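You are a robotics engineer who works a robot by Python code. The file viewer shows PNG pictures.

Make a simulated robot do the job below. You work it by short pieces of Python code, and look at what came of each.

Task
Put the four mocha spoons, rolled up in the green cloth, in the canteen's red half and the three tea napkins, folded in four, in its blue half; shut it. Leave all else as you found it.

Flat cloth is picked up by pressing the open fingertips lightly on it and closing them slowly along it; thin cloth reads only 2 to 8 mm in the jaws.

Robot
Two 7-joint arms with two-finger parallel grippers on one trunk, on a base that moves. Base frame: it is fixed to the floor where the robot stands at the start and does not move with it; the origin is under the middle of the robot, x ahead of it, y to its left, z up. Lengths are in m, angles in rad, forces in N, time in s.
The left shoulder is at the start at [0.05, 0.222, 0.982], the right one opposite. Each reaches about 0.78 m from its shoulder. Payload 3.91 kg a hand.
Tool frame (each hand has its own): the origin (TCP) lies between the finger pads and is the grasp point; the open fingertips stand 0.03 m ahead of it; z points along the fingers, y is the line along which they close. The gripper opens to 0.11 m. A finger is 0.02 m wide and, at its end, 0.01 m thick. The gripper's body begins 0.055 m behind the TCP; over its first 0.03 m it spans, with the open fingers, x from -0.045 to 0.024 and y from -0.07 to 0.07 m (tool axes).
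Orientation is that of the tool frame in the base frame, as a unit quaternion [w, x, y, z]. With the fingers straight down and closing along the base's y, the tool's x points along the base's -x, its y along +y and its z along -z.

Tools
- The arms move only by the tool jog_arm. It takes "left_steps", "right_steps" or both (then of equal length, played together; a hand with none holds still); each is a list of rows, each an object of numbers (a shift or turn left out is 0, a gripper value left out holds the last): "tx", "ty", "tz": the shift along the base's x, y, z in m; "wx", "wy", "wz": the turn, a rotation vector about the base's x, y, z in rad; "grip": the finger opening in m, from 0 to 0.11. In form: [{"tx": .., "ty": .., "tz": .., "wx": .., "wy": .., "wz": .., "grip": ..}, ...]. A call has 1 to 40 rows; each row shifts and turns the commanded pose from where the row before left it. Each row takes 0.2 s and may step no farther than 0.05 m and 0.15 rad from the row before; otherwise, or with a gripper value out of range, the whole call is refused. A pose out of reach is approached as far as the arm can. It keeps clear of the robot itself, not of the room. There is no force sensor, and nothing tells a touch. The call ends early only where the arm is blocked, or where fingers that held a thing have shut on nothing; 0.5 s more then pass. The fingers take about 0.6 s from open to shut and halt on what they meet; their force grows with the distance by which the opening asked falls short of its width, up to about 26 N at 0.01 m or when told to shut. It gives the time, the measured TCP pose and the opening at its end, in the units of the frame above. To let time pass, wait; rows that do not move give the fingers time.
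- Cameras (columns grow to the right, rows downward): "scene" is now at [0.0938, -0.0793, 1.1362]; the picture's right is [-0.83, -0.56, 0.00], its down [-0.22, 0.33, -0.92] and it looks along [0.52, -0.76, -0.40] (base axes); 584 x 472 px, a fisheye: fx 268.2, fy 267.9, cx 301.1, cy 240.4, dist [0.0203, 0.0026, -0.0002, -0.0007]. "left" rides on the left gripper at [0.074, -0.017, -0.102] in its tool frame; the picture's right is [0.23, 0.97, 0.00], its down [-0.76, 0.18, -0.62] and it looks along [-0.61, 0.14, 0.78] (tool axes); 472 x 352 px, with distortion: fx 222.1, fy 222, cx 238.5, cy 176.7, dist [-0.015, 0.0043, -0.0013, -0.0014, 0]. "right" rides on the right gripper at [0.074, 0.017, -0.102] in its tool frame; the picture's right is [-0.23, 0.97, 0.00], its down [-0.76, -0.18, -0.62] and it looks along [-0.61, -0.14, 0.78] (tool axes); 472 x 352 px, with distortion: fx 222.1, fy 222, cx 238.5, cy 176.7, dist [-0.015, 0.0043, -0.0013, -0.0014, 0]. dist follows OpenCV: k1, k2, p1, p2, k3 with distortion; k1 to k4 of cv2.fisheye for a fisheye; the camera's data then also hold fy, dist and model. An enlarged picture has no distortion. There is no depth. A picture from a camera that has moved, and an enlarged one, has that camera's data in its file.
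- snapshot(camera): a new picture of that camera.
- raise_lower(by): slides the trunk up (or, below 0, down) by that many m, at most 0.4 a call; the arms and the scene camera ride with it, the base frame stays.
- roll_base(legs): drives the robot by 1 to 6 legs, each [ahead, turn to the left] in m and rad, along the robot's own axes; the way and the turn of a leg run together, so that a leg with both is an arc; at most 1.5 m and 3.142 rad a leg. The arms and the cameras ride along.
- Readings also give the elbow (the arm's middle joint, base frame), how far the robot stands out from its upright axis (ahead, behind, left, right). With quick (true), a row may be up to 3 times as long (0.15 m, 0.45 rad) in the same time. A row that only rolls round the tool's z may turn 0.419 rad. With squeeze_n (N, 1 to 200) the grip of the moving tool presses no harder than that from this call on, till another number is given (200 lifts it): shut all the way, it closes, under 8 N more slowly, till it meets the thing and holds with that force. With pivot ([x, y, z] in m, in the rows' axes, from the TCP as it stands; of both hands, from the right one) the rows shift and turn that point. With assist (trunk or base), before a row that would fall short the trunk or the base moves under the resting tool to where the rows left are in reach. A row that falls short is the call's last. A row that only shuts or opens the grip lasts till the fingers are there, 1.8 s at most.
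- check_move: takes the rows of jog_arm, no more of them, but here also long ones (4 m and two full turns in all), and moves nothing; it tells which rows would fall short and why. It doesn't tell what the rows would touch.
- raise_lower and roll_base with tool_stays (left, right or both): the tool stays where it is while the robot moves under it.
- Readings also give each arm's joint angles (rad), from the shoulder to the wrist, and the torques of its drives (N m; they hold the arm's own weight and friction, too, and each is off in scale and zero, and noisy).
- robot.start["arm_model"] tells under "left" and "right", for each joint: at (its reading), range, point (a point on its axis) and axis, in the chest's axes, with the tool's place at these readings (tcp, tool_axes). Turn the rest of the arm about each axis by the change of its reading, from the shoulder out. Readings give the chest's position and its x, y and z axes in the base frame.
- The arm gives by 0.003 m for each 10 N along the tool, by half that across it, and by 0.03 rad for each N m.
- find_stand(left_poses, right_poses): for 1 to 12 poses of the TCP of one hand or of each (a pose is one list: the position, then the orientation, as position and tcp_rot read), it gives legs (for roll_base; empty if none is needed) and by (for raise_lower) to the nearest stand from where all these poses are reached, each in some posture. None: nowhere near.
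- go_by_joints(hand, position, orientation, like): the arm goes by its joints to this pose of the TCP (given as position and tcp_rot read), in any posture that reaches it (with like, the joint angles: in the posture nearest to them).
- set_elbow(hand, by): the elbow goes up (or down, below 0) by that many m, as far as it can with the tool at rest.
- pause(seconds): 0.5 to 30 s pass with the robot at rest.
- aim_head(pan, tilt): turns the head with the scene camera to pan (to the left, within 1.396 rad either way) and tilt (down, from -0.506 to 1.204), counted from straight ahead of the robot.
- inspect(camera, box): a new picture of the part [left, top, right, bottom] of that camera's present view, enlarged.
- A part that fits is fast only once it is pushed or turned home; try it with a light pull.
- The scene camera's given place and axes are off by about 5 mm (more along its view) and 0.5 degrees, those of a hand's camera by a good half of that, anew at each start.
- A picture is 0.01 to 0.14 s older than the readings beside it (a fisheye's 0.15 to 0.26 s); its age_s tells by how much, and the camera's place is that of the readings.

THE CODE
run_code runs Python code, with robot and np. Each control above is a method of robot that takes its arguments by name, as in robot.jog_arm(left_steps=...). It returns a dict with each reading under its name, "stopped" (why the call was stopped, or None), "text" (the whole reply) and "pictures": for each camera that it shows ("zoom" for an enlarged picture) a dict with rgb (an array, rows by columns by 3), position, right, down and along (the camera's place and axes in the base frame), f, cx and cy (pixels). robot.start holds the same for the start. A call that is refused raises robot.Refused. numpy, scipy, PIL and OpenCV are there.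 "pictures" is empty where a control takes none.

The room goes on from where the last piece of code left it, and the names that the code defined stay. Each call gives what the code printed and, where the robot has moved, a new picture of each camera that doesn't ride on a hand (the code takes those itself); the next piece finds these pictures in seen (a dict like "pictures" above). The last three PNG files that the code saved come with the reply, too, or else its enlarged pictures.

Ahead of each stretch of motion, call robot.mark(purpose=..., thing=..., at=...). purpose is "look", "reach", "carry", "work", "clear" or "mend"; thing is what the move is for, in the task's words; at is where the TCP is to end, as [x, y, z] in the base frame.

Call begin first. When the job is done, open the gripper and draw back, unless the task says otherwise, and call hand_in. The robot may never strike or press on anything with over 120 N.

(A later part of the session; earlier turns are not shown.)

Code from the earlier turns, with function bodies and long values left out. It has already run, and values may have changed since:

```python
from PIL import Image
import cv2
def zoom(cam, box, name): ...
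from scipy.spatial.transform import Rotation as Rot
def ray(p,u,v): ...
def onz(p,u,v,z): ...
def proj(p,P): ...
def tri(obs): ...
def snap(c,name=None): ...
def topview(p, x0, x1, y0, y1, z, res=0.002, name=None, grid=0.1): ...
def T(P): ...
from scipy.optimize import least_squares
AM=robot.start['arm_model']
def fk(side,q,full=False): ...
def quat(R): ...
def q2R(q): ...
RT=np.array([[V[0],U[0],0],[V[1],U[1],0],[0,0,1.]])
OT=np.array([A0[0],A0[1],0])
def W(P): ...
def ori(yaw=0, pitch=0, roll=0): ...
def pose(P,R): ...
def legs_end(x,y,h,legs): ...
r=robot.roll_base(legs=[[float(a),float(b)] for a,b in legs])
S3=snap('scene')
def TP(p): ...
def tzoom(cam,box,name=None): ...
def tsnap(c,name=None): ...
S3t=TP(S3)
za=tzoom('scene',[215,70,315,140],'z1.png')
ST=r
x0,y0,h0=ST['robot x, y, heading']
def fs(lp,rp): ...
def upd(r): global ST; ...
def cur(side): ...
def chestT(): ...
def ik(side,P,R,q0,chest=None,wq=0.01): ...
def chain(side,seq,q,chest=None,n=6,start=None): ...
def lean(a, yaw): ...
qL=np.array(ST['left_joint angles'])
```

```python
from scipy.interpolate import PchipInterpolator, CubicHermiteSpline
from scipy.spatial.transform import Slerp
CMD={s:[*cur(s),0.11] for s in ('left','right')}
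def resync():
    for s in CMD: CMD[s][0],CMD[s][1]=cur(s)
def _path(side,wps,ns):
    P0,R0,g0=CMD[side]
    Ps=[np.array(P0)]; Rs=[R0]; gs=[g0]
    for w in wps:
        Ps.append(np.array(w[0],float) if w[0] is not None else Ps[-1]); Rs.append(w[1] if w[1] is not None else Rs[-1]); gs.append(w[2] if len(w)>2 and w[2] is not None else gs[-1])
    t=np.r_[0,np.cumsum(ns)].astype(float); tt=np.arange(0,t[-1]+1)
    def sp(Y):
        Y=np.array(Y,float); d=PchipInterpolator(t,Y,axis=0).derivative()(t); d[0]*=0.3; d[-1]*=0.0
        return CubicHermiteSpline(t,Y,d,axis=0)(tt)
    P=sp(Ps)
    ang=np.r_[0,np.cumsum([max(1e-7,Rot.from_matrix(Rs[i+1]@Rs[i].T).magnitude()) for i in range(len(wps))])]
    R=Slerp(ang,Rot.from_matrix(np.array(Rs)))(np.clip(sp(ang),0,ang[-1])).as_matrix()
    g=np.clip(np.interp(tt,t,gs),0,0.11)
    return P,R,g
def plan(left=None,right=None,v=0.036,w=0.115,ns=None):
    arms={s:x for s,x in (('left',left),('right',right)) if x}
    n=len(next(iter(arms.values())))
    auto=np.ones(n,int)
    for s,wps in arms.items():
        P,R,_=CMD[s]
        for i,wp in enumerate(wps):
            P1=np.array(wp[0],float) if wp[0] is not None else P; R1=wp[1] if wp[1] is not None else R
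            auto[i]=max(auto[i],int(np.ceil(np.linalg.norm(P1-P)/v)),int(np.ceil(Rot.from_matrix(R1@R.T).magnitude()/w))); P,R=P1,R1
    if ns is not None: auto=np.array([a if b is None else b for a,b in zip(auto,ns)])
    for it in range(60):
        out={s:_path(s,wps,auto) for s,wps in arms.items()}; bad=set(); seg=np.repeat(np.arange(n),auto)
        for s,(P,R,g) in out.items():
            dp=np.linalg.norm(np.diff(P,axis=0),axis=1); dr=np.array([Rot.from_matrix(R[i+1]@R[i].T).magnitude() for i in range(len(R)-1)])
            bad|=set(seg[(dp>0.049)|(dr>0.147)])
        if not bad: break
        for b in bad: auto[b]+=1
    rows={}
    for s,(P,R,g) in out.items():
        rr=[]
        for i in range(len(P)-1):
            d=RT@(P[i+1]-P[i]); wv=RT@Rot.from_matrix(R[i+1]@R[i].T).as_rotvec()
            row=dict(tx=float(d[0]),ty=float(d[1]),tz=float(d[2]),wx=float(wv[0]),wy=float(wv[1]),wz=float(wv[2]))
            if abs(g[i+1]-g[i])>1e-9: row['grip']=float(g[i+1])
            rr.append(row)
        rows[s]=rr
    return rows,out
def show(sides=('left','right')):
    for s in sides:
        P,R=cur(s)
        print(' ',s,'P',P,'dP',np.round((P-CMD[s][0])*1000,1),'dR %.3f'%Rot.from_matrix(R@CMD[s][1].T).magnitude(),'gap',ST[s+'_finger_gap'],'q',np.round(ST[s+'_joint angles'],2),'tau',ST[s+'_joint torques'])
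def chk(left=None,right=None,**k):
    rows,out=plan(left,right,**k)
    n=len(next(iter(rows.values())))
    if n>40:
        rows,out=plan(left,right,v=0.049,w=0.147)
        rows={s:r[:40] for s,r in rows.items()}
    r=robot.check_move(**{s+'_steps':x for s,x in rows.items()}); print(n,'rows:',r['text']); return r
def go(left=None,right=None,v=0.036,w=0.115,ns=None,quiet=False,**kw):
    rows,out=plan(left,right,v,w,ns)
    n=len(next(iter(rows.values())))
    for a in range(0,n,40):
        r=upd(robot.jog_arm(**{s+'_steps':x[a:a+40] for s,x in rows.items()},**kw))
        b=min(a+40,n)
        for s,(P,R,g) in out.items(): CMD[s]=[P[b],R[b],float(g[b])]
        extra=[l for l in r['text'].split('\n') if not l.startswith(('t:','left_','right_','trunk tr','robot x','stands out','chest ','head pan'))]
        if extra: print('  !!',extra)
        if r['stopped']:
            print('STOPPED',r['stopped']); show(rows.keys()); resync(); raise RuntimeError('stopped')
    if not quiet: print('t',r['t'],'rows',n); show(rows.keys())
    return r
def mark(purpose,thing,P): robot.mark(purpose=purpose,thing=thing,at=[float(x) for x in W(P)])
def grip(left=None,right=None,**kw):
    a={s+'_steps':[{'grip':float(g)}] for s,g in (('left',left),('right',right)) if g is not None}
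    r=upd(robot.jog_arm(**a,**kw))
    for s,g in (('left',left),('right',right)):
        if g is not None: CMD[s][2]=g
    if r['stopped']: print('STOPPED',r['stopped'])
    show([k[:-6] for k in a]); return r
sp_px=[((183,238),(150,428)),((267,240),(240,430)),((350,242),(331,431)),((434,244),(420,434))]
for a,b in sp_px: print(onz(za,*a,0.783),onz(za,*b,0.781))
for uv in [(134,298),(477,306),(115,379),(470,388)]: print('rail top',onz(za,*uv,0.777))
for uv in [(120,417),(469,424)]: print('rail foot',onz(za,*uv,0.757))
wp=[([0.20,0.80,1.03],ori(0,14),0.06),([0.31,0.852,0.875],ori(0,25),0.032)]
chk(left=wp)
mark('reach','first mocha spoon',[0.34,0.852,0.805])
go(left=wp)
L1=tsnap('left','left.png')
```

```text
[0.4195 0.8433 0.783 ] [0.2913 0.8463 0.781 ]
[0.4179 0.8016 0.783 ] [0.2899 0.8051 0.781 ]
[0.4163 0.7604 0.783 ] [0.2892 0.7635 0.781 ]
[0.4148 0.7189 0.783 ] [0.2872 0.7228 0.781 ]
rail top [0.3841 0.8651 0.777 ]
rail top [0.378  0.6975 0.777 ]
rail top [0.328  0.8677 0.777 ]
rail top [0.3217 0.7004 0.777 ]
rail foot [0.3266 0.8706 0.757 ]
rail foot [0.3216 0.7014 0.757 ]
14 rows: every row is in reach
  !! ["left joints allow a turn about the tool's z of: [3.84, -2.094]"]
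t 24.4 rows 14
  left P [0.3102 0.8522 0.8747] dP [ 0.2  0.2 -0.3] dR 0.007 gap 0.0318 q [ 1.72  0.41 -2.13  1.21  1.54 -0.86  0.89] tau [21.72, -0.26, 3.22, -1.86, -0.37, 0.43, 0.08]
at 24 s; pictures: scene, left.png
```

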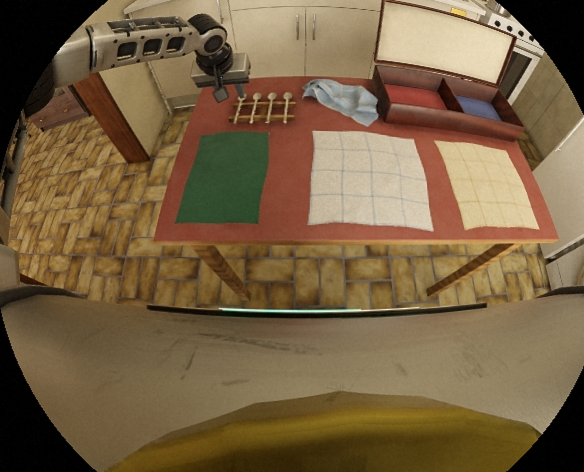

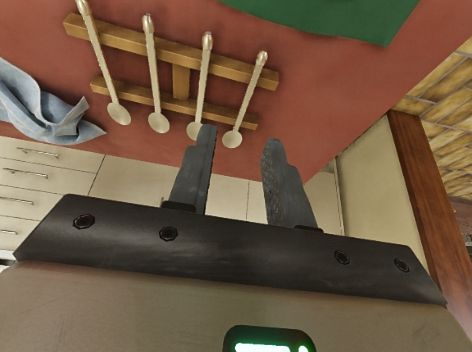

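```python
zl=tzoom('left',[50,0,300,170],'z1.png')
zl2=tzoom('left',[200,0,440,180],'z2.png')
za2=tzoom('scene',[215,70,315,140],'z3.png')
print(zl['position'],za2['position'])
```

```text
[0.2006 0.8346 0.9372] [-0.2144  0.685   1.2156]
at 24 s; pictures: z1.png, z2.png, z3.png
```

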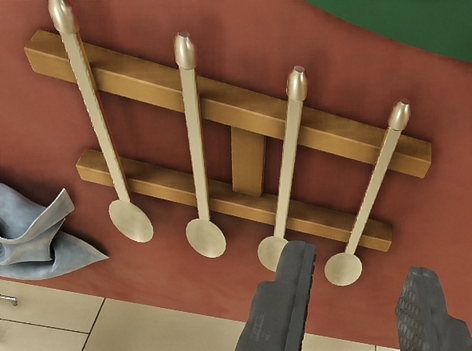

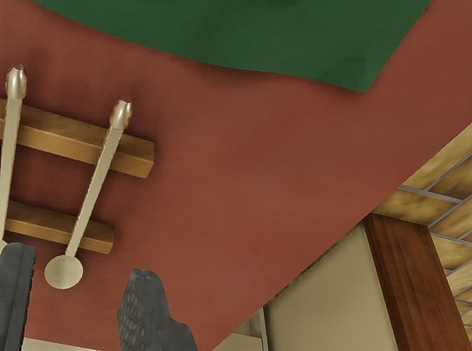

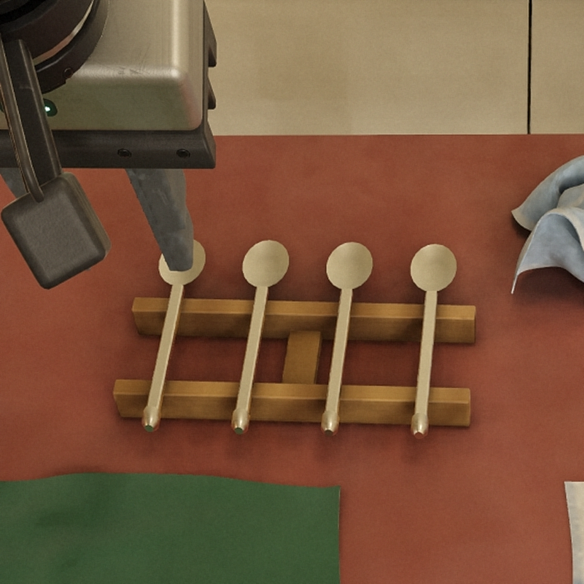

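```python
def up(p,box,name,s=4):
    a=p['rgb'][box[1]:box[3],box[0]:box[2]]; a=cv2.resize(a,None,fx=s,fy=s,interpolation=cv2.INTER_CUBIC)
    st=10 if s>=4 else 20
    for u in range((box[0]//st+1)*st,box[2],st):
        cv2.line(a,(int((u-box[0]+.5)*s),0),(int((u-box[0]+.5)*s),6),(0,255,255),1); cv2.putText(a,str(u),(int((u-box[0])*s)-10,16),0,0.33,(0,255,255),1)
    for v in range((box[1]//st+1)*st,box[3],st):
        cv2.line(a,(0,int((v-box[1]+.5)*s)),(6,int((v-box[1]+.5)*s)),(0,255,255),1); cv2.putText(a,str(v),(7,int((v-box[1]+.5)*s)+4),0,0.33,(0,255,255),1)
    Image.fromarray(a).save(name)
for n,a,b in [('tip1',(149,428),(404,105)),('tip2',(239,430),(299,69)),('tip3',(329,431),(183,35)),
              ('bowl1',(182,261),(343,269)),('bowl2',(266,264),(276,254)),('bowl3',(350,266),(206,238)),('bowl4',(434,267),(131,221)),
              ('near rail L top near',(114,393),(431,144)),('near rail L top far',(115,379),(431,162)),('near rail R top near',(470,402),(38,30)),('near rail R top far',(470,388),(24,47)),('far rail L top far',(134,298),(391,242)),('far rail R top far',(476,306),(76,165)),('blue corner',(513,293),(64,188)),('blue c2',(512,209),(109,257))]:
    print(n,tri([(za2,*a),(zl,*b)]))
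zg=tzoom('scene',[170,110,290,230],'z1.png')
```

```text
tip1 (array([0.3162, 0.8591, 0.7583]), [0.0043, 0.0043])
tip2 (array([0.3123, 0.8133, 0.7596]), [0.003, 0.003])
tip3 (array([0.3085, 0.7685, 0.7628]), [0.0019, 0.0019])
bowl1 (array([0.482 , 0.862 , 0.7282]), [0.0004, 0.0004])
bowl2 (array([0.4485, 0.8094, 0.7508]), [0.0011, 0.0011])
bowl3 (array([0.4355, 0.7637, 0.7589]), [0.0012, 0.0012])
bowl4 (array([0.4269, 0.7198, 0.7642]), [0.0011, 0.0011])
near rail L top near (array([0.3169, 0.8715, 0.778 ]), [0.005, 0.005])
near rail L top far (array([0.3251, 0.8732, 0.7788]), [0.0063, 0.0063])
near rail R top near (array([0.329 , 0.7029, 0.7575]), [0.0052, 0.0052])
near rail R top far (array([0.3298, 0.7018, 0.7666]), [0.0035, 0.0035])
far rail L top far (array([0.4277, 0.8832, 0.7416]), [0.0055, 0.0055])
far rail R top far (array([0.3934, 0.6986, 0.7635]), [0.0021, 0.0021])
blue corner (array([0.4203, 0.6793, 0.7548]), [0.0011, 0.0011])
blue c2 (array([0.4976, 0.6797, 0.7482]), [0.0017, 0.0017])
at 24 s; pictures: z1.png
```

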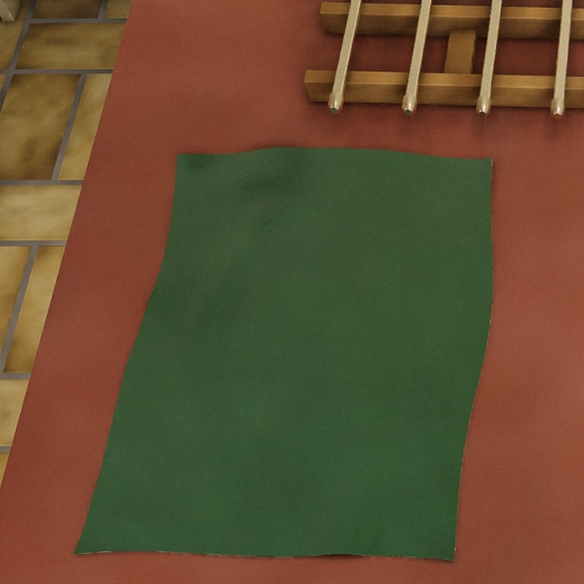

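```python
def finger_pts(side,gap=None):
    P,R=cur(side); g=ST[side+'_finger_gap'] if gap is None else gap
    pts=[]
    for sy in (-1,1):
        for x in (-0.01,0.01):
            for z in (0.03,0.0):
                pts.append(P+R@np.array([x,sy*g/2,z]))
        pts.append(P+R@np.array([0,sy*g/2,0.03]))
    return np.array(pts)
def overlay(p,pts,name,col=(255,0,255),s=2):
    a=cv2.resize(p['rgb'],None,fx=s,fy=s,interpolation=cv2.INTER_CUBIC)
    for u,v in proj(p,pts): cv2.drawMarker(a,(int(round((u+.5)*s-.5)),int(round((v+.5)*s-.5))),col,cv2.MARKER_CROSS,7,1)
    Image.fromarray(a).save(name)
zf=tzoom('left',[170,110,320,220]); overlay(zf,finger_pts('left'),'z1.png')
zs=tzoom('scene',[190,50,260,120]); overlay(zs,finger_pts('left'),'z2.png',s=1)
R1=tsnap('right'); overlay(R1,[[0.33,0.85,0.78],[0.285,0.655,0.757]],'z3.png')
```

```text
at 24 s; pictures: z1.png, z2.png, z3.png
```

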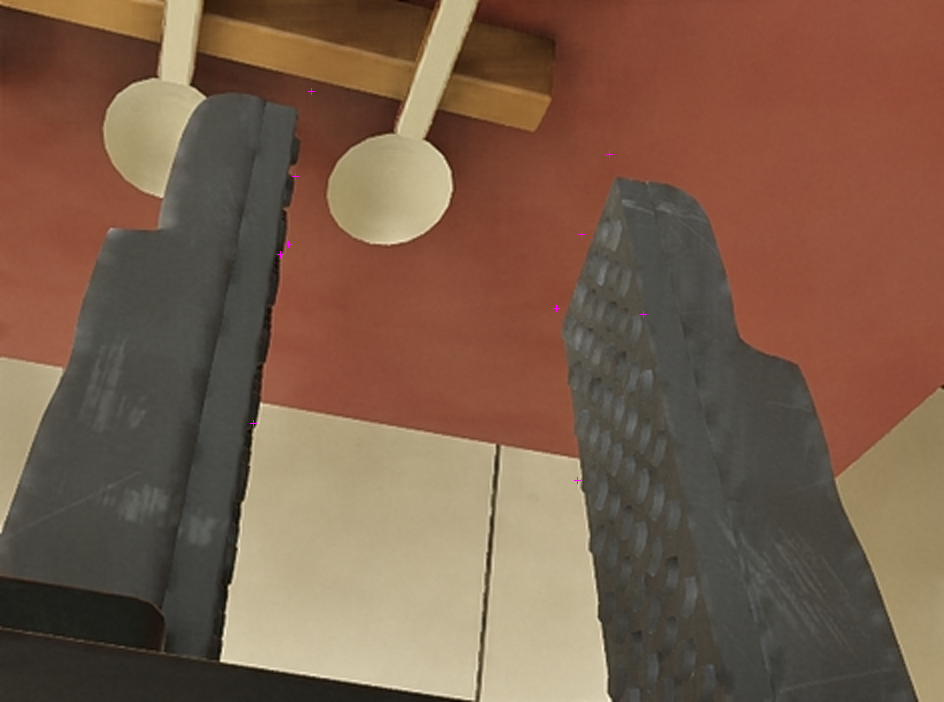

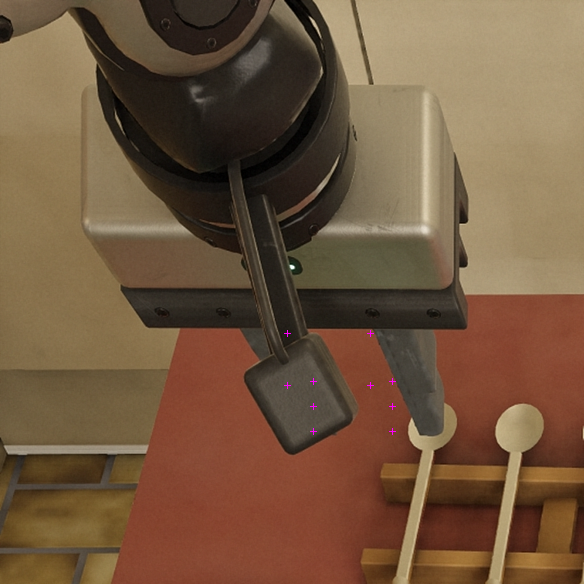

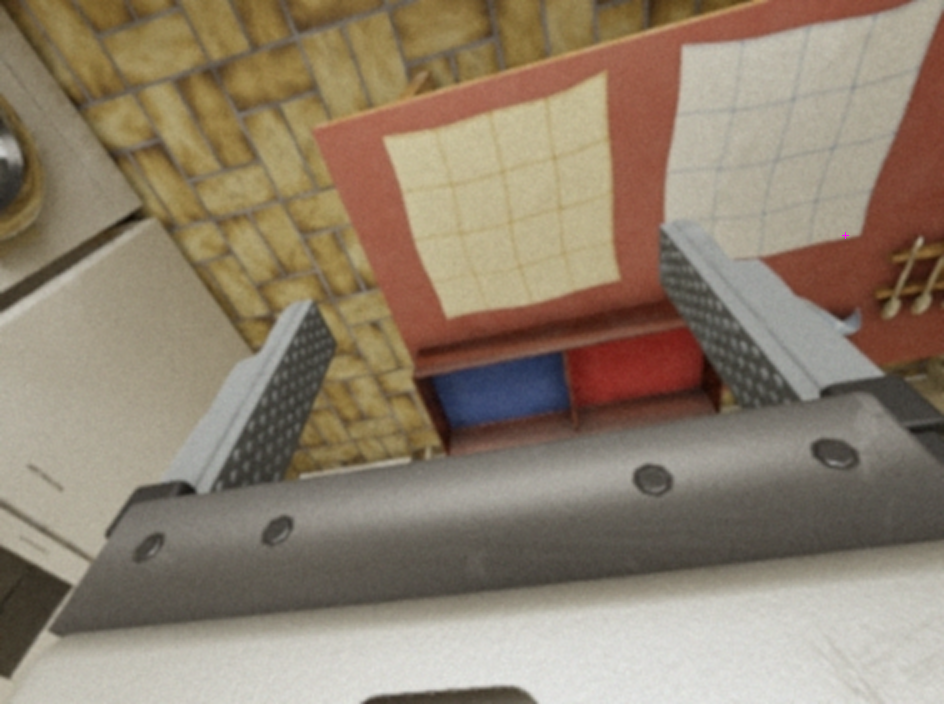

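```python
zr1=tzoom('right',[150,20,330,170],'z1.png')
zr2=tzoom('right',[320,0,472,170],'z2.png')
zs1=tzoom('scene',[420,120,565,250],'z3.png')
```

```text
at 24 s; pictures: z1.png, z2.png, z3.png
```

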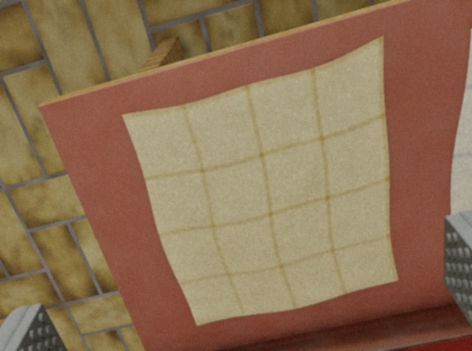

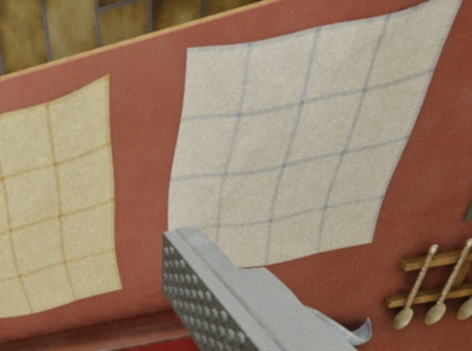

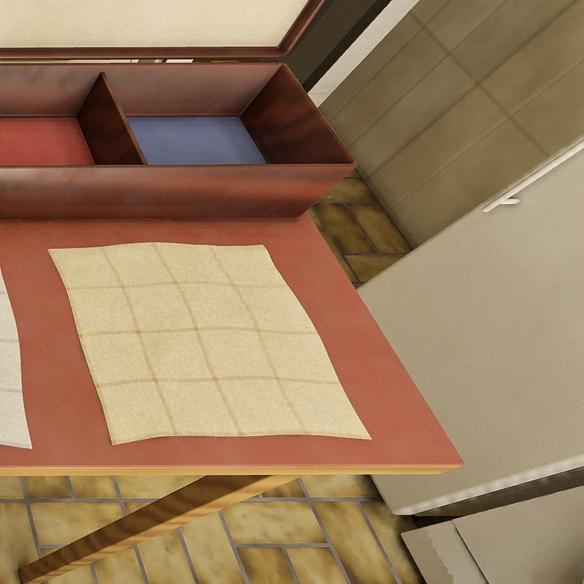

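```python
zs2=tzoom('scene',[295,115,445,245],'z1.png')
up(zs,[380,330,480,460],'z2.png',s=5)
```

```text
at 24 s; pictures: z1.png, z2.png
```

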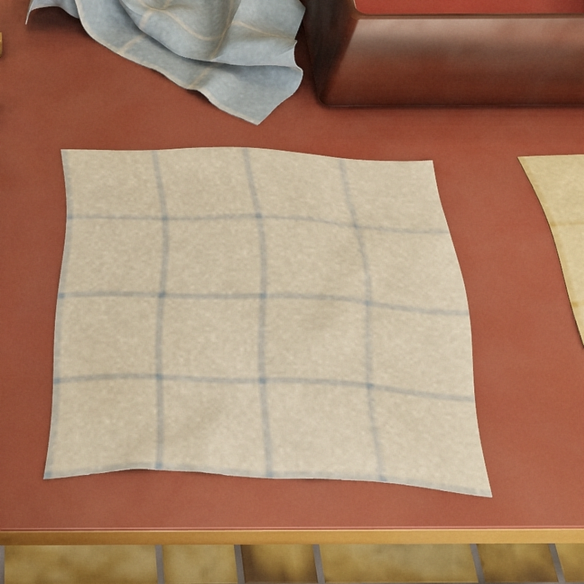

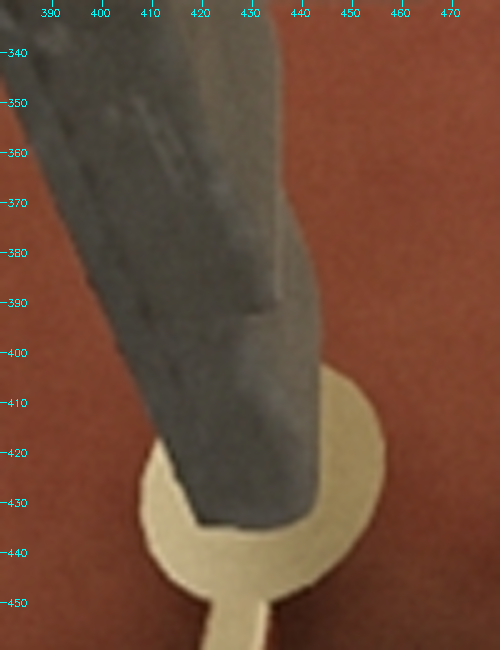

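```python
CAL={c:np.zeros(6) for c in ('scene','left','right')}
def cor(p,c,x=None):
    x=CAL[c] if x is None else x
    B=np.array([p['right'],p['down'],p['along']]).T
    q=dict(p); q['position']=np.array(p['position'])+B@x[:3]; B2=B@Rot.from_rotvec(x[3:]).as_matrix()
    q['right'],q['down'],q['along']=B2.T
    return q
PL,RL=cur('left'); gL=ST['left_finger_gap']; PR,RR=cur('right'); gR=ST['right_finger_gap']
# (kind, [(cam,pic,u,v)...]) kind: 'plane' dz / 'free' / known point
OBS=[(('plane',0.001),[('scene',zs1,372,439),('right',zr1,122,114)]),
(('plane',0.001),[('scene',zs1,112,445),('right',zr1,384,36)]),
(('plane',0.001),[('scene',zs1,48,249),('right',zr1,398,281)]),
(('plane',0.001),[('scene',zs1,263,245),('right',zr1,197,325)]),
(('plane',0.001),[('scene',zs1,198,329),('right',zr1,271,213)]),
(('plane',0.0),[('scene',zs1,464,465),('right',zr1,38,106)]),
(('plane',0.001),[('scene',zs2,492,497),('right',zr2,188,48)]),
(('plane',0.001),[('scene',zs2,61,150),('right',zr2,371,242)]),
(('plane',0.001),[('scene',zs2,263,296),('right',zr2,283,165)]),
(('plane',0.001),[('scene',zs2,263,380),('right',zr2,302,101)]),
(('plane',0.001),[('scene',zs2,162,295),('right',zr2,343,152)]),
(('plane',0.001),[('scene',zg,176,154),('left',zl2,366,93)]),
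(('free',),[('scene',za2,149,428),('left',zl,404,105)]),
(('free',),[('scene',za2,239,430),('left',zl,299,69)]),
(('free',),[('scene',za2,329,431),('left',zl,183,35)]),
(('free',),[('scene',za2,434,267),('left',zl,131,221),('right',zr2,403,319)]),
(('free',),[('scene',za2,350,266),('left',zl,206,238),('right',zr2,435,314)]),
(('free',),[('scene',za2,182,261),('left',zl,343,269)]),
(('free',),[('scene',za2,513,293),('left',zl,64,188),('right',zr2,368,318)]),
(('free',),[('scene',za2,476,306),('left',zl,76,165)]),
(('known',PL+RL@[0.009,-gL/2,0.03]),[('scene',zs,419.5,434),('left',zf,298/2,108/2)]),
(('known',PL+RL@[0.009,gL/2,0.03]),[('left',zf,617/2,178/2)]),
(('known',PL+RL@[-0.009,gL/2,0.03]),[('left',zf,562/2,320/2)]),
(('known',PR+RR@[0.009,gR/2,0.03]),[('right',R1,661/2,226/2)]),
(('known',PR+RR@[0.009,-gR/2,0.03]),[('right',R1,314/2,302/2)]),
]
def solve(OBS,verbose=True):
    cams=['scene','left','right']; x0=[np.zeros(18),[0.757]]; idx=[]; k=19
    for kind,ob in OBS:
        if kind[0]=='known': idx.append(None); continue
        c,p,u,v=ob[0]; X=onz(p,u,v,0.76 if kind[0]=='plane' else 0.775)
        n=2 if kind[0]=='plane' else 3; x0.append(X[:n]); idx.append(k); k+=n
    x0=np.concatenate(x0)
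    def pt(x,i):
        kind=OBS[i][0]
        return kind[1] if kind[0]=='known' else (np.r_[x[idx[i]:idx[i]+2],x[18]+kind[1]] if kind[0]=='plane' else x[idx[i]:idx[i]+3])
    def f(x):
        res=[x[:6]/np.array([.004,.004,.006,.007,.007,.007]),x[6:12]/np.array([.002,.002,.003,.004,.004,.004]),x[12:18]/np.array([.002,.002,.003,.004,.004,.004])]
        for i,(kind,ob) in enumerate(OBS):
            X=pt(x,i)
            for c,p,u,v in ob:
                j=cams.index(c); q=cor(p,c,x[6*j:6*j+6]); d=np.linalg.norm(X-q['position'])
                res.append((proj(q,X)[0]-[u,v])/np.hypot(1.2,0.0007*p['f']/d))
        return np.concatenate(res)
    s=least_squares(f,x0,loss='soft_l1',x_scale=0.001); cov=np.linalg.inv(s.jac.T@s.jac)
    print('cost',s.cost,'zt',s.x[18],'+-',np.sqrt(cov[18,18]))
    for j,c in enumerate(cams): CAL[c]=s.x[6*j:6*j+6]; print(c,CAL[c])
    if verbose:
        for i in range(len(OBS)): print(i,OBS[i][0][0],pt(s.x,i))
        print(np.round(f(s.x),1))
    return s
s=solve(OBS)
```

```text
cost 15.671561578894257 zt 0.758586760980529 +- 0.0022413400401725013
scene [-0.0055  0.0001 -0.0015  0.0015 -0.0053 -0.0035]
left [ 0.0001 -0.0017  0.0022  0.     -0.     -0.001 ]
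right [-0.002  -0.0029  0.0077  0.0028 -0.0007  0.0006]
0 plane [0.0209 0.0815 0.7596]
1 plane [0.0144 0.3411 0.7596]
2 plane [0.2777 0.3441 0.7596]
3 plane [0.2833 0.0851 0.7596]
4 plane [0.1568 0.2073 0.7596]
5 plane [-0.0058  0.0034  0.7586]
6 plane [0.0102 0.4206 0.7596]
7 plane [0.2836 0.6655 0.7596]
8 plane [0.1549 0.5367 0.7596]
9 plane [0.0896 0.5443 0.7596]
10 plane [0.1557 0.6019 0.7596]
11 plane [0.2844 0.952  0.7596]
12 free [0.3056 0.8609 0.7712]
13 free [0.3004 0.8177 0.7745]
14 free [0.2989 0.7756 0.7752]
15 free [0.4098 0.7294 0.7772]
16 free [0.4117 0.7714 0.7766]
17 free [0.4123 0.8551 0.7787]
18 free [0.4068 0.6901 0.7657]
19 free [0.3821 0.7084 0.7743]
20 known [0.3144 0.8362 0.8437]
21 known [0.3146 0.868  0.8437]
22 known [0.3309 0.868  0.8512]
23 known [-0.0112  0.2574  1.1985]
24 known [-0.0117  0.1475  1.1985]
[-1.4  0.  -0.3  0.2 -0.8 -0.5  0.  -0.8  0.7  0.  -0.  -0.3 -1.  -1.4  2.6  0.7 -0.2  0.1 -0.1  0.3 -0.1  0.2 -0.3 -0.1 -0.3 -0.1 -0.1 -0.4 -0.2 -0.4 -0.1
 -0.  -0.2 -0.1 -0.6  0.3 -0.6  0.2  0.6 -0.5  0.5 -0.3 -0.2  0.1 -0.2  0.   0.2 -0.2  0.3 -0.2  0.4  0.   0.6  0.2 -0.1  0.8 -0.   0.8  0.4 -0.   0.6  0.1
  0.1  0.2  0.1  0.1  0.5 -0.2  0.5 -0.   0.2 -0.1  0.2 -0.1  0.1 -0.1  0.1 -0.1 -0.  -0.  -0.   0.1 -0.1 -0.3  0.  -0.2  0.1 -0.2 -0.1 -0.3  0.  -0.   0.
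 -0.  -0.1 -0.3  0.  -0.3 -0.1 -0.  -0.2  2.5 -0.4  4.1 -1.1 -0.3  1.2  0.3 -1.3 -0.5 -0.5 -0.9 -0.5  0.2  0.1 -0.6]
at 24 s; pictures: none, as the robot has not moved
```

```python
CAL['right']=np.r_[CAL['right'][:3]*0.5,CAL['right'][3:]*0.5]
ZT=0.7586
def csnap(c,name=None): return cor(tsnap(c,name),c)
def czoom(c,box,name=None): return cor(tzoom(c,box,name),c)
zlc=cor(zl,'left')
for a,b in [((404,105),(343,269)),((299,69),(276,254)),((183,35),(206,238))]: print(onz(zlc,*a,0.776),onz(zlc,*b,0.777))
def tip(P,R): return np.array(P,float)-R@np.array([0,0,0.03])   # TCP for a fingertip centre
Rg=ori(-2,25)
go(left=[(tip([0.345,0.857,0.800],Rg),Rg,0.03)],v=0.02)
L2=tsnap('left'); zl3=tzoom('left',[90,0,330,180],'z1.png')
```

```text
[0.3027 0.8597 0.776 ] [0.4146 0.8553 0.777 ]
[0.2996 0.8177 0.776 ] [0.4132 0.8131 0.777 ]
[0.2984 0.7758 0.776 ] [0.4115 0.7714 0.777 ]
  !! ["left joints allow a turn about the tool's z of: [3.665, -2.269]"]
t 25.5 rows 3
  left P [0.3323 0.8572 0.8268] dP [-0.1 -0.2 -0.4] dR 0.002 gap 0.029 q [ 1.57  0.34 -2.09  1.    1.56 -0.79  0.74] tau [23.17, 0.25, 2.95, -1.77, -0.28, 0.47, 0.08]
at 26 s; pictures: scene, z1.png
```

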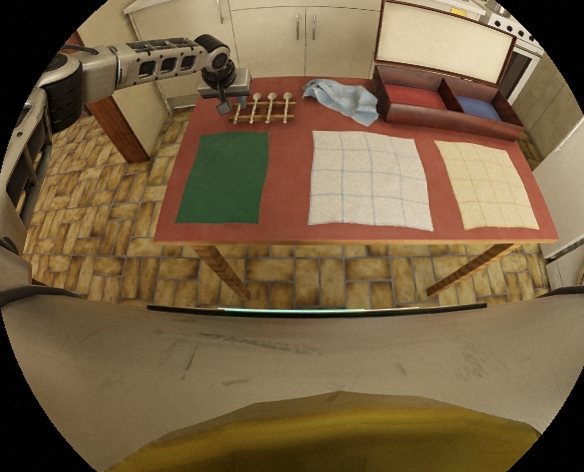

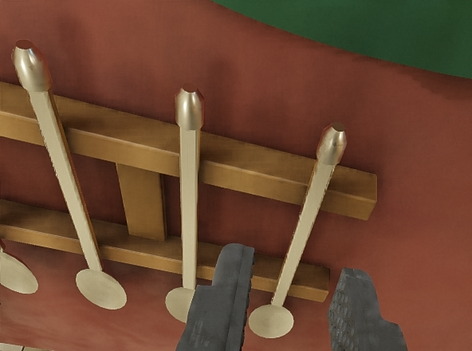

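```python
zl3c=cor(zl3,'left')
for n,a,b in [('tip1',(404,103),(339,128)),('tip2',(299,68),(189,88)),('tip3',(183,34),(23,44)),('fin1',(400,116),(333,146)),('fin2',(297,84),(189,108)),('fin3',(185,52),(31,67)),('neck1',(350,252),(278,304)),('neck2',(279,237),(190,287)),('neck3',(204,219),(95,269)),('railL',(431,162),(376,200)),('railL near',(431,144),(377,174)),('far rail',(391,242),(328,291)),('far rail near',(392,228),(331,268)),('cross foot',(233,191),(129,235)),('cross foot',(261,198),(165,240))]:
    print(n,tri([(zlc,*a),(zl3c,*b)]))
for uv in [(317,163),(334,168),(271,302),(285,306)]: print(onz(zl3c,*uv,0.777))
```

```text
tip1 (array([0.3033, 0.86  , 0.7738]), [0.0002, 0.0002])
tip2 (array([0.2987, 0.818 , 0.7773]), [0.0003, 0.0003])
tip3 (array([0.2986, 0.7756, 0.7754]), [0.0001, 0.0001])
fin1 (array([0.3055, 0.8592, 0.779 ]), [0.0001, 0.0001])
fin2 (array([0.3054, 0.8176, 0.7763]), [0.0002, 0.0002])
fin3 (array([0.3053, 0.775 , 0.7745]), [0.0001, 0.0001])
neck1 (array([0.395 , 0.8562, 0.7786]), [0.0001, 0.0001])
neck2 (array([0.3997, 0.8141, 0.7747]), [0.0001, 0.0001])
neck3 (array([0.3943, 0.7724, 0.7774]), [0.0001, 0.0001])
railL (array([0.328 , 0.8804, 0.772 ]), [0.0001, 0.0001])
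railL near (array([0.3305, 0.8814, 0.7562]), [0.0001, 0.0001])
far rail (array([0.3858, 0.878 , 0.7727]), [0.0001, 0.0001])
far rail near (array([0.4037, 0.8824, 0.7453]), [0.0001, 0.0001])
cross foot (array([0.3798, 0.7867, 0.7664]), [0.0001, 0.0001])
cross foot (array([0.386 , 0.8006, 0.7609]), [0.0001, 0.0001])
[0.3141 0.8564 0.777 ]
[0.3146 0.8619 0.777 ]
[0.3969 0.853  0.777 ]
[0.3982 0.86   0.777 ]
at 26 s; pictures: none, as the robot has not moved
```

```python
zgc=cor(zg,'scene')
GC=[onz(zgc,*uv,ZT+0.001) for uv in [(76,554),(454,561),(492,158),(176,154)]]; print(np.array(GC))
YC=0.866
mark('reach','first mocha spoon',tip([0.352,0.8578,0.770],Rg))
go(left=[(tip([0.352,0.8578,0.770],Rg),Rg,0.024)],v=0.015)
grip(left=0.0)
zl4=tzoom('left',[120,20,360,200],'z1.png')
```

```text
[[0.0269 0.955  0.7596]
 [0.0234 0.7754 0.7596]
 [0.2814 0.7715 0.7596]
 [0.2846 0.9521 0.7596]]
  !! ["left joints allow a turn about the tool's z of: [3.665, -2.269]"]
t 26.7 rows 3
  left P [0.3396 0.8581 0.7976] dP [ 0.3 -0.2  0.4] dR 0.004 gap 0.0231 q [ 1.49  0.3  -2.07  0.87  1.57 -0.76  0.67] tau [23.06, 0.17, 2.93, -1.85, -0.15, 0.37, 0.03]
  left P [0.3397 0.8582 0.7976] dP [ 0.3 -0.   0.4] dR 0.004 gap 0.0049 q [ 1.49  0.3  -2.07  0.87  1.57 -0.76  0.67] tau [22.82, -0.37, 2.75, -1.85, -0.15, 0.35, 0.06]
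at 27 s; pictures: scene, z1.png
```

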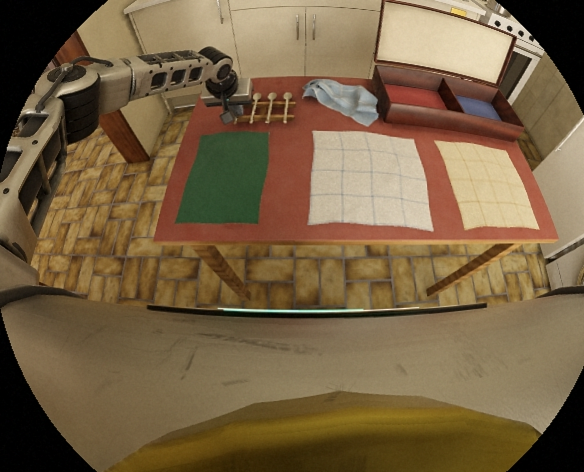

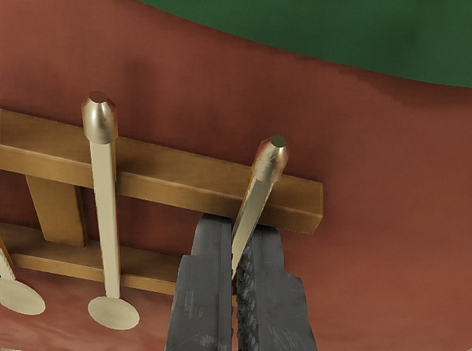

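```python
Rp=ori(-90,25)
def carry_spoon(Y,X,Yp,zp,name):
    end=tip([X,Yp,zp],Rp)
    mark('carry',name,end)
    go(left=[(tip([0.338,Y,0.805],Rg),Rg,None),(tip([0.22,(Y+Yp)/2,0.825],ori(-48,25)),ori(-48,25),None),(tip([X+0.004,Yp,zp+0.022],Rp),Rp,None),(end,Rp,None)],ns=[3,None,None,3])
carry_spoon(0.858,0.104,0.877,0.7675,'first mocha spoon')
zl4=tzoom('left',[100,0,380,210],'z1.png')
```

```text
!! ["left joints allow a turn about the tool's z of: [1.92, -4.189]"]
t 31.9 rows 21
  left P [0.104  0.8899 0.7953] dP [-0.   0.2  0.6] dR 0.003 gap 0.0049 q [ 1.54  0.97 -2.05  1.76  1.86 -0.79 -1.  ] tau [14.8, -0.25, 3.56, -0.01, 0.3, 0.35, -0.03]
at 32 s; pictures: scene, z1.png
```

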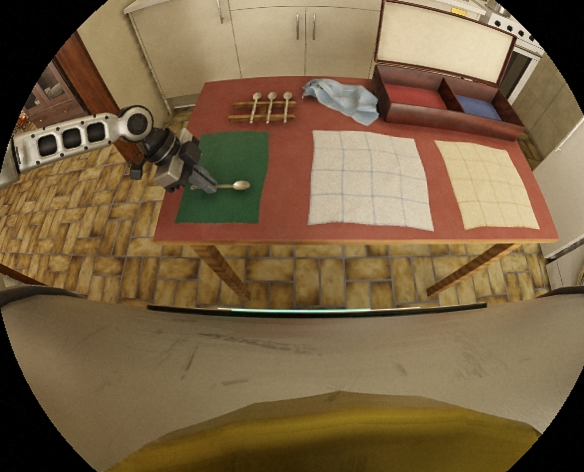

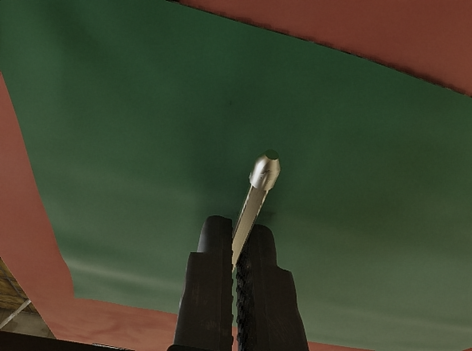

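```python
def reach_spoon(Y,name):
    P,R,_=CMD['left']; t0=P+R@[0,0,0.03]
    mark('clear','mocha spoon on the green cloth',P+[0,0,0.025])
    grip(left=0.02)
    end=tip([0.352,Y,0.7712],Rg)
    mark('reach',name,end)
    go(left=[(tip(t0+[0.003,0,0.025],Rp),Rp,0.022),(tip([0.22,(Y+t0[1])/2,0.825],ori(-45,25)),ori(-45,25),0.024),(tip([0.343,Y,0.803],Rg),Rg,0.024),(end,Rg,0.022)],ns=[2,None,None,3])
reach_spoon(0.8158,'second mocha spoon')
zl4=tzoom('left',[120,20,360,200],'z1.png')
zg2=czoom('scene',[170,110,290,230],'z2.png')
```

```text
left P [0.104  0.8899 0.7952] dP [-0.   0.2  0.5] dR 0.003 gap 0.0199 q [ 1.54  0.97 -2.05  1.76  1.86 -0.79 -1.  ] tau [15.08, -0.37, 3.82, 0.12, 0.29, 0.19, 0.06]
  !! ["left joints allow a turn about the tool's z of: [3.665, -2.269]"]
t 36.9 rows 20
  left P [0.3393 0.8167 0.7987] dP [-0.   0.5  0.3] dR 0.007 gap 0.0227 q [ 1.48  0.21 -2.05  0.82  1.55 -0.79  0.72] tau [24.03, -0.05, 2.43, -1.55, -0.22, 0.48, 0.09]
at 37 s; pictures: scene, z1.png, z2.png
```

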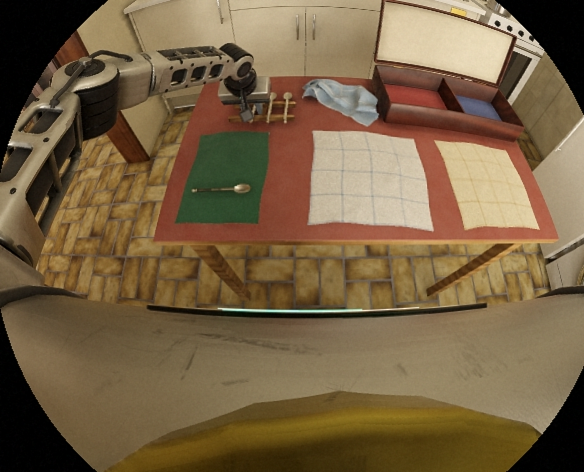

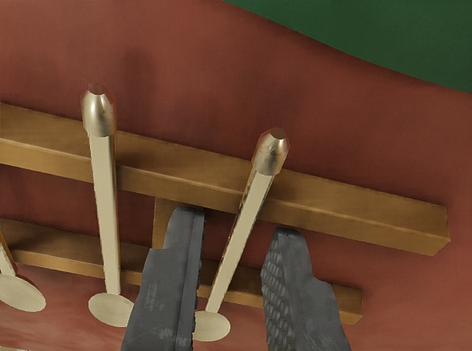

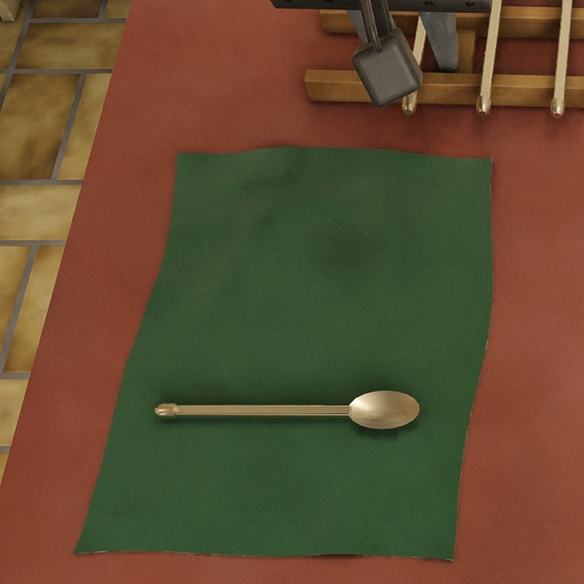

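```python
for z in (0.763,0.767,0.771): print(onz(zg2,155,411,z),onz(zg2,260,410,z),onz(zg2,420,410,z))
grip(left=0.0)
carry_spoon(0.8158,0.090,0.877,0.7735,'second mocha spoon')
zg2=czoom('scene',[170,150,270,230],'z2.png')
zl4=tzoom('left',[100,0,380,210],'z1.png')
```

```text
[0.1056 0.9304 0.763 ] [0.1063 0.8778 0.763 ] [0.1063 0.7977 0.763 ]
[0.1028 0.9283 0.767 ] [0.1034 0.8762 0.767 ] [0.1035 0.7967 0.767 ]
[0.1    0.9261 0.771 ] [0.1006 0.8745 0.771 ] [0.1006 0.7958 0.771 ]
  left P [0.3393 0.8167 0.7987] dP [-0.   0.5  0.3] dR 0.007 gap 0.0049 q [ 1.48  0.21 -2.05  0.82  1.55 -0.79  0.72] tau [23.47, -0.15, 2.74, -2.08, -0.16, 0.35, 0.0]
  !! ["left joints allow a turn about the tool's z of: [2.094, -4.189]"]
t 41.9 rows 21
  left P [0.0902 0.8899 0.8009] dP [0.2 0.2 0.2] dR 0.001 gap 0.0049 q [ 1.55  1.01 -2.05  1.83  1.82 -0.8  -0.95] tau [14.69, -0.22, 3.53, 0.17, 0.24, 0.42, 0.06]
at 42 s; pictures: scene, z2.png, z1.png
```

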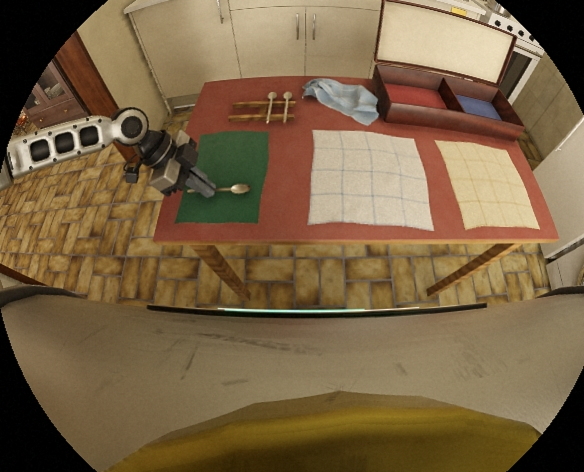

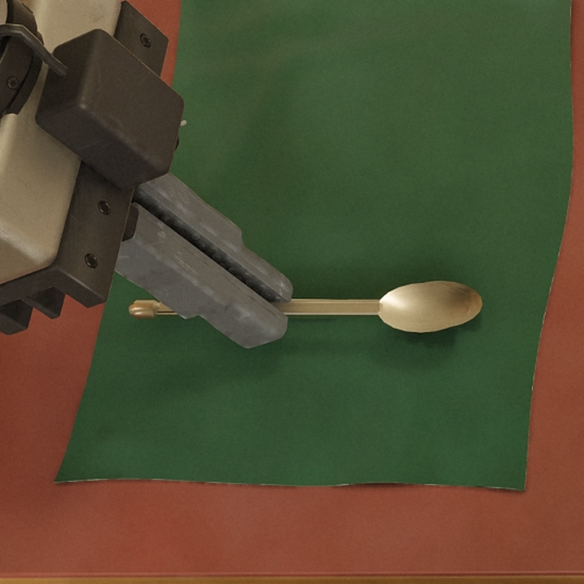

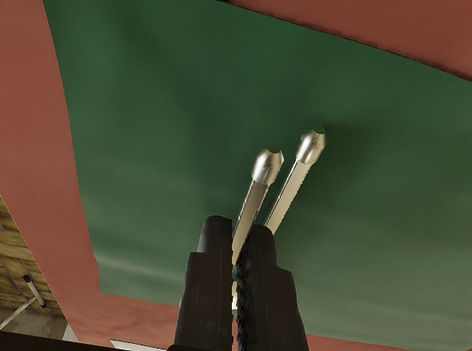

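```python
reach_spoon(0.7738,'third mocha spoon')
zl4=tzoom('left',[120,20,360,200],'z1.png')
zg2=czoom('scene',[170,150,270,230],'z2.png')
```

```text
left P [0.0903 0.8899 0.8009] dP [0.3 0.2 0.2] dR 0.001 gap 0.0199 q [ 1.55  1.01 -2.05  1.83  1.82 -0.8  -0.95] tau [14.37, -0.08, 3.74, 0.33, 0.28, 0.21, 0.04]
  !! ["left joints allow a turn about the tool's z of: [3.665, -2.269]"]
t 47.2 rows 20
  left P [0.3391 0.7745 0.7988] dP [-0.2  0.2  0.4] dR 0.003 gap 0.0227 q [ 1.46  0.09 -2.05  0.74  1.54 -0.82  0.76] tau [24.06, -0.3, 2.16, -2.05, -0.28, 0.46, 0.08]
at 47 s; pictures: scene, z1.png, z2.png
```

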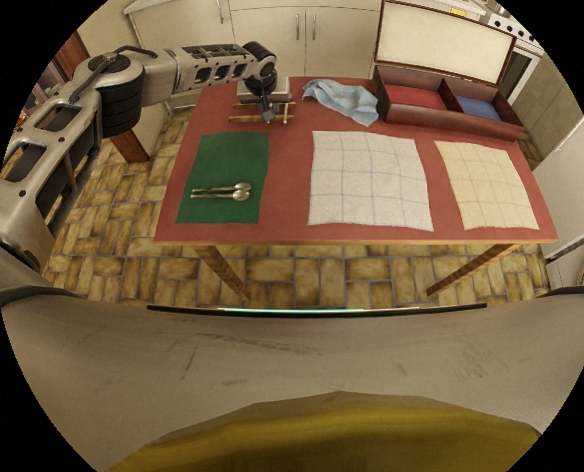

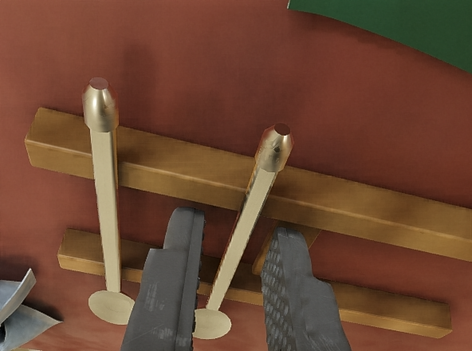

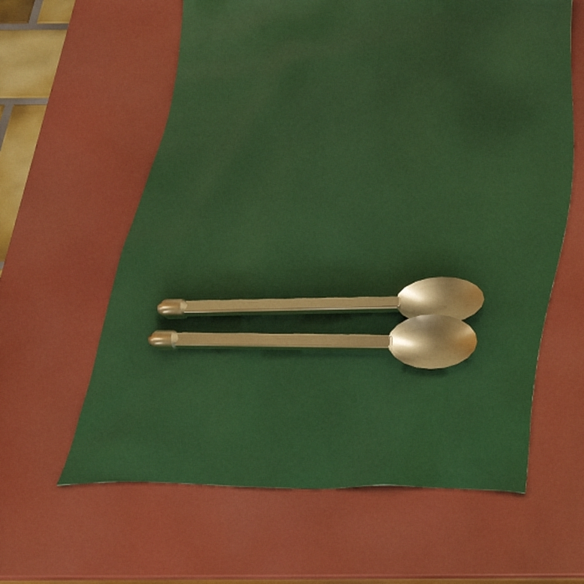

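```python
print(onz(zg2,300,303,0.767),onz(zg2,300,340,0.767))
r=grip(left=0.0)
assert 0.003<r['left_finger_gap']<0.007
carry_spoon(0.7738,0.0965,0.879,0.7745,'third mocha spoon')
reach_spoon(0.7318,'fourth mocha spoon')
zl4=tzoom('left',[120,20,360,200],'z1.png')
zg2=czoom('scene',[170,150,270,230],'z2.png')
```

```text
[0.106  0.8712 0.767 ] [0.0883 0.8687 0.767 ]
  left P [0.3392 0.7745 0.7989] dP [-0.2  0.3  0.5] dR 0.003 gap 0.0049 q [ 1.46  0.09 -2.05  0.74  1.54 -0.82  0.76] tau [22.97, -0.36, 2.51, -2.1, -0.19, 0.39, 0.0]
  !! ["left joints allow a turn about the tool's z of: [1.92, -4.189]"]
t 52.5 rows 21
  left P [0.097  0.8922 0.8013] dP [ 0.5  0.5 -0.4] dR 0.007 gap 0.0049 q [ 1.56  1.   -2.06  1.8   1.84 -0.79 -0.97] tau [14.14, -0.34, 3.96, 0.26, 0.34, 0.16, -0.01]
  left P [0.0971 0.8918 0.8025] dP [0.6 0.2 0.8] dR 0.007 gap 0.0199 q [ 1.56  1.   -2.06  1.8   1.84 -0.8  -0.98] tau [14.42, -0.49, 3.93, -0.07, 0.29, 0.19, 0.05]
  !! ["left joints allow a turn about the tool's z of: [3.665, -2.269]"]
t 57.4 rows 20
  left P [0.3392 0.7322 0.7993] dP [-0.1 -0.1  0.9] dR 0.004 gap 0.0227 q [ 1.42 -0.04 -2.01  0.61  1.54 -0.85  0.75] tau [22.62, 0.15, 1.49, -1.43, -0.29, 0.5, 0.11]
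at 57 s; pictures: scene, z1.png, z2.png
```

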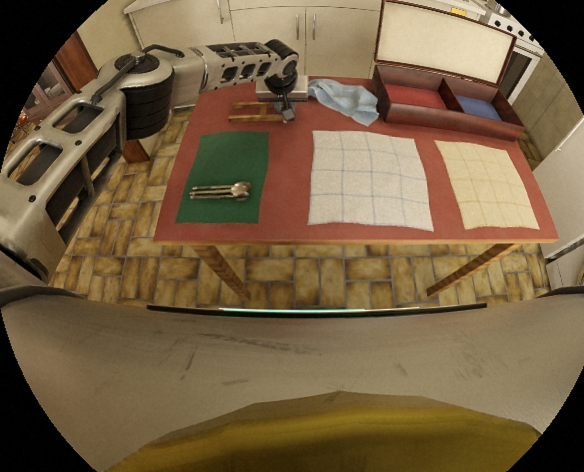

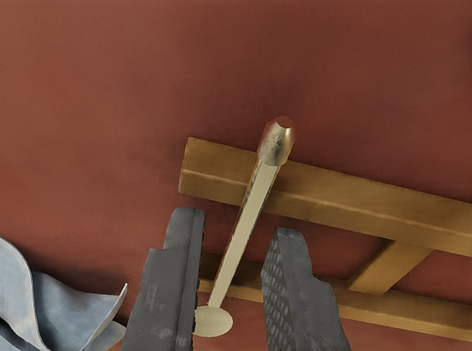

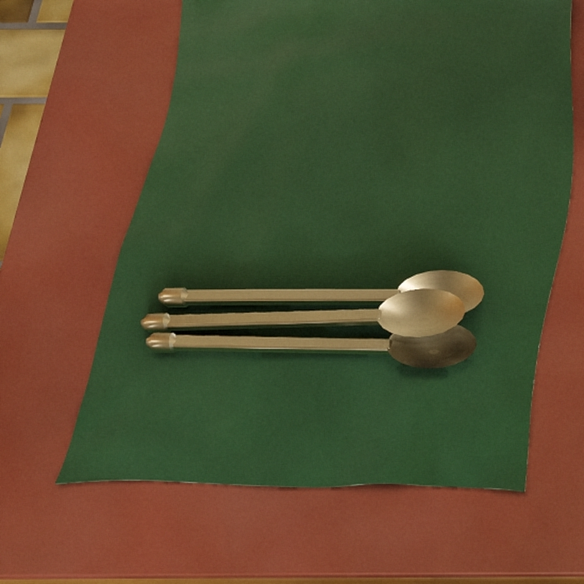

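```python
r=grip(left=0.0)
assert 0.003<r['left_finger_gap']<0.007
carry_spoon(0.7318,0.1025,0.876,0.779,'fourth mocha spoon')
zl4=tzoom('left',[100,0,380,210],'z1.png')
zg2=czoom('scene',[170,150,270,230],'z2.png')
```

```text
left P [0.3394 0.7326 0.7991] dP [0.  0.3 0.7] dR 0.006 gap 0.0049 q [ 1.42 -0.03 -2.02  0.61  1.54 -0.85  0.75] tau [23.2, -0.62, 2.01, -2.32, -0.21, 0.35, -0.03]
  !! ["left joints allow a turn about the tool's z of: [1.92, -4.189]"]
t 62.6 rows 21
  left P [0.1024 0.8889 0.8067] dP [-0.1  0.2  0.5] dR 0.005 gap 0.0049 q [ 1.55  0.99 -2.03  1.78  1.85 -0.82 -0.97] tau [14.91, -0.32, 3.93, -0.06, 0.24, 0.33, 0.0]
at 63 s; pictures: scene, z1.png, z2.png
```

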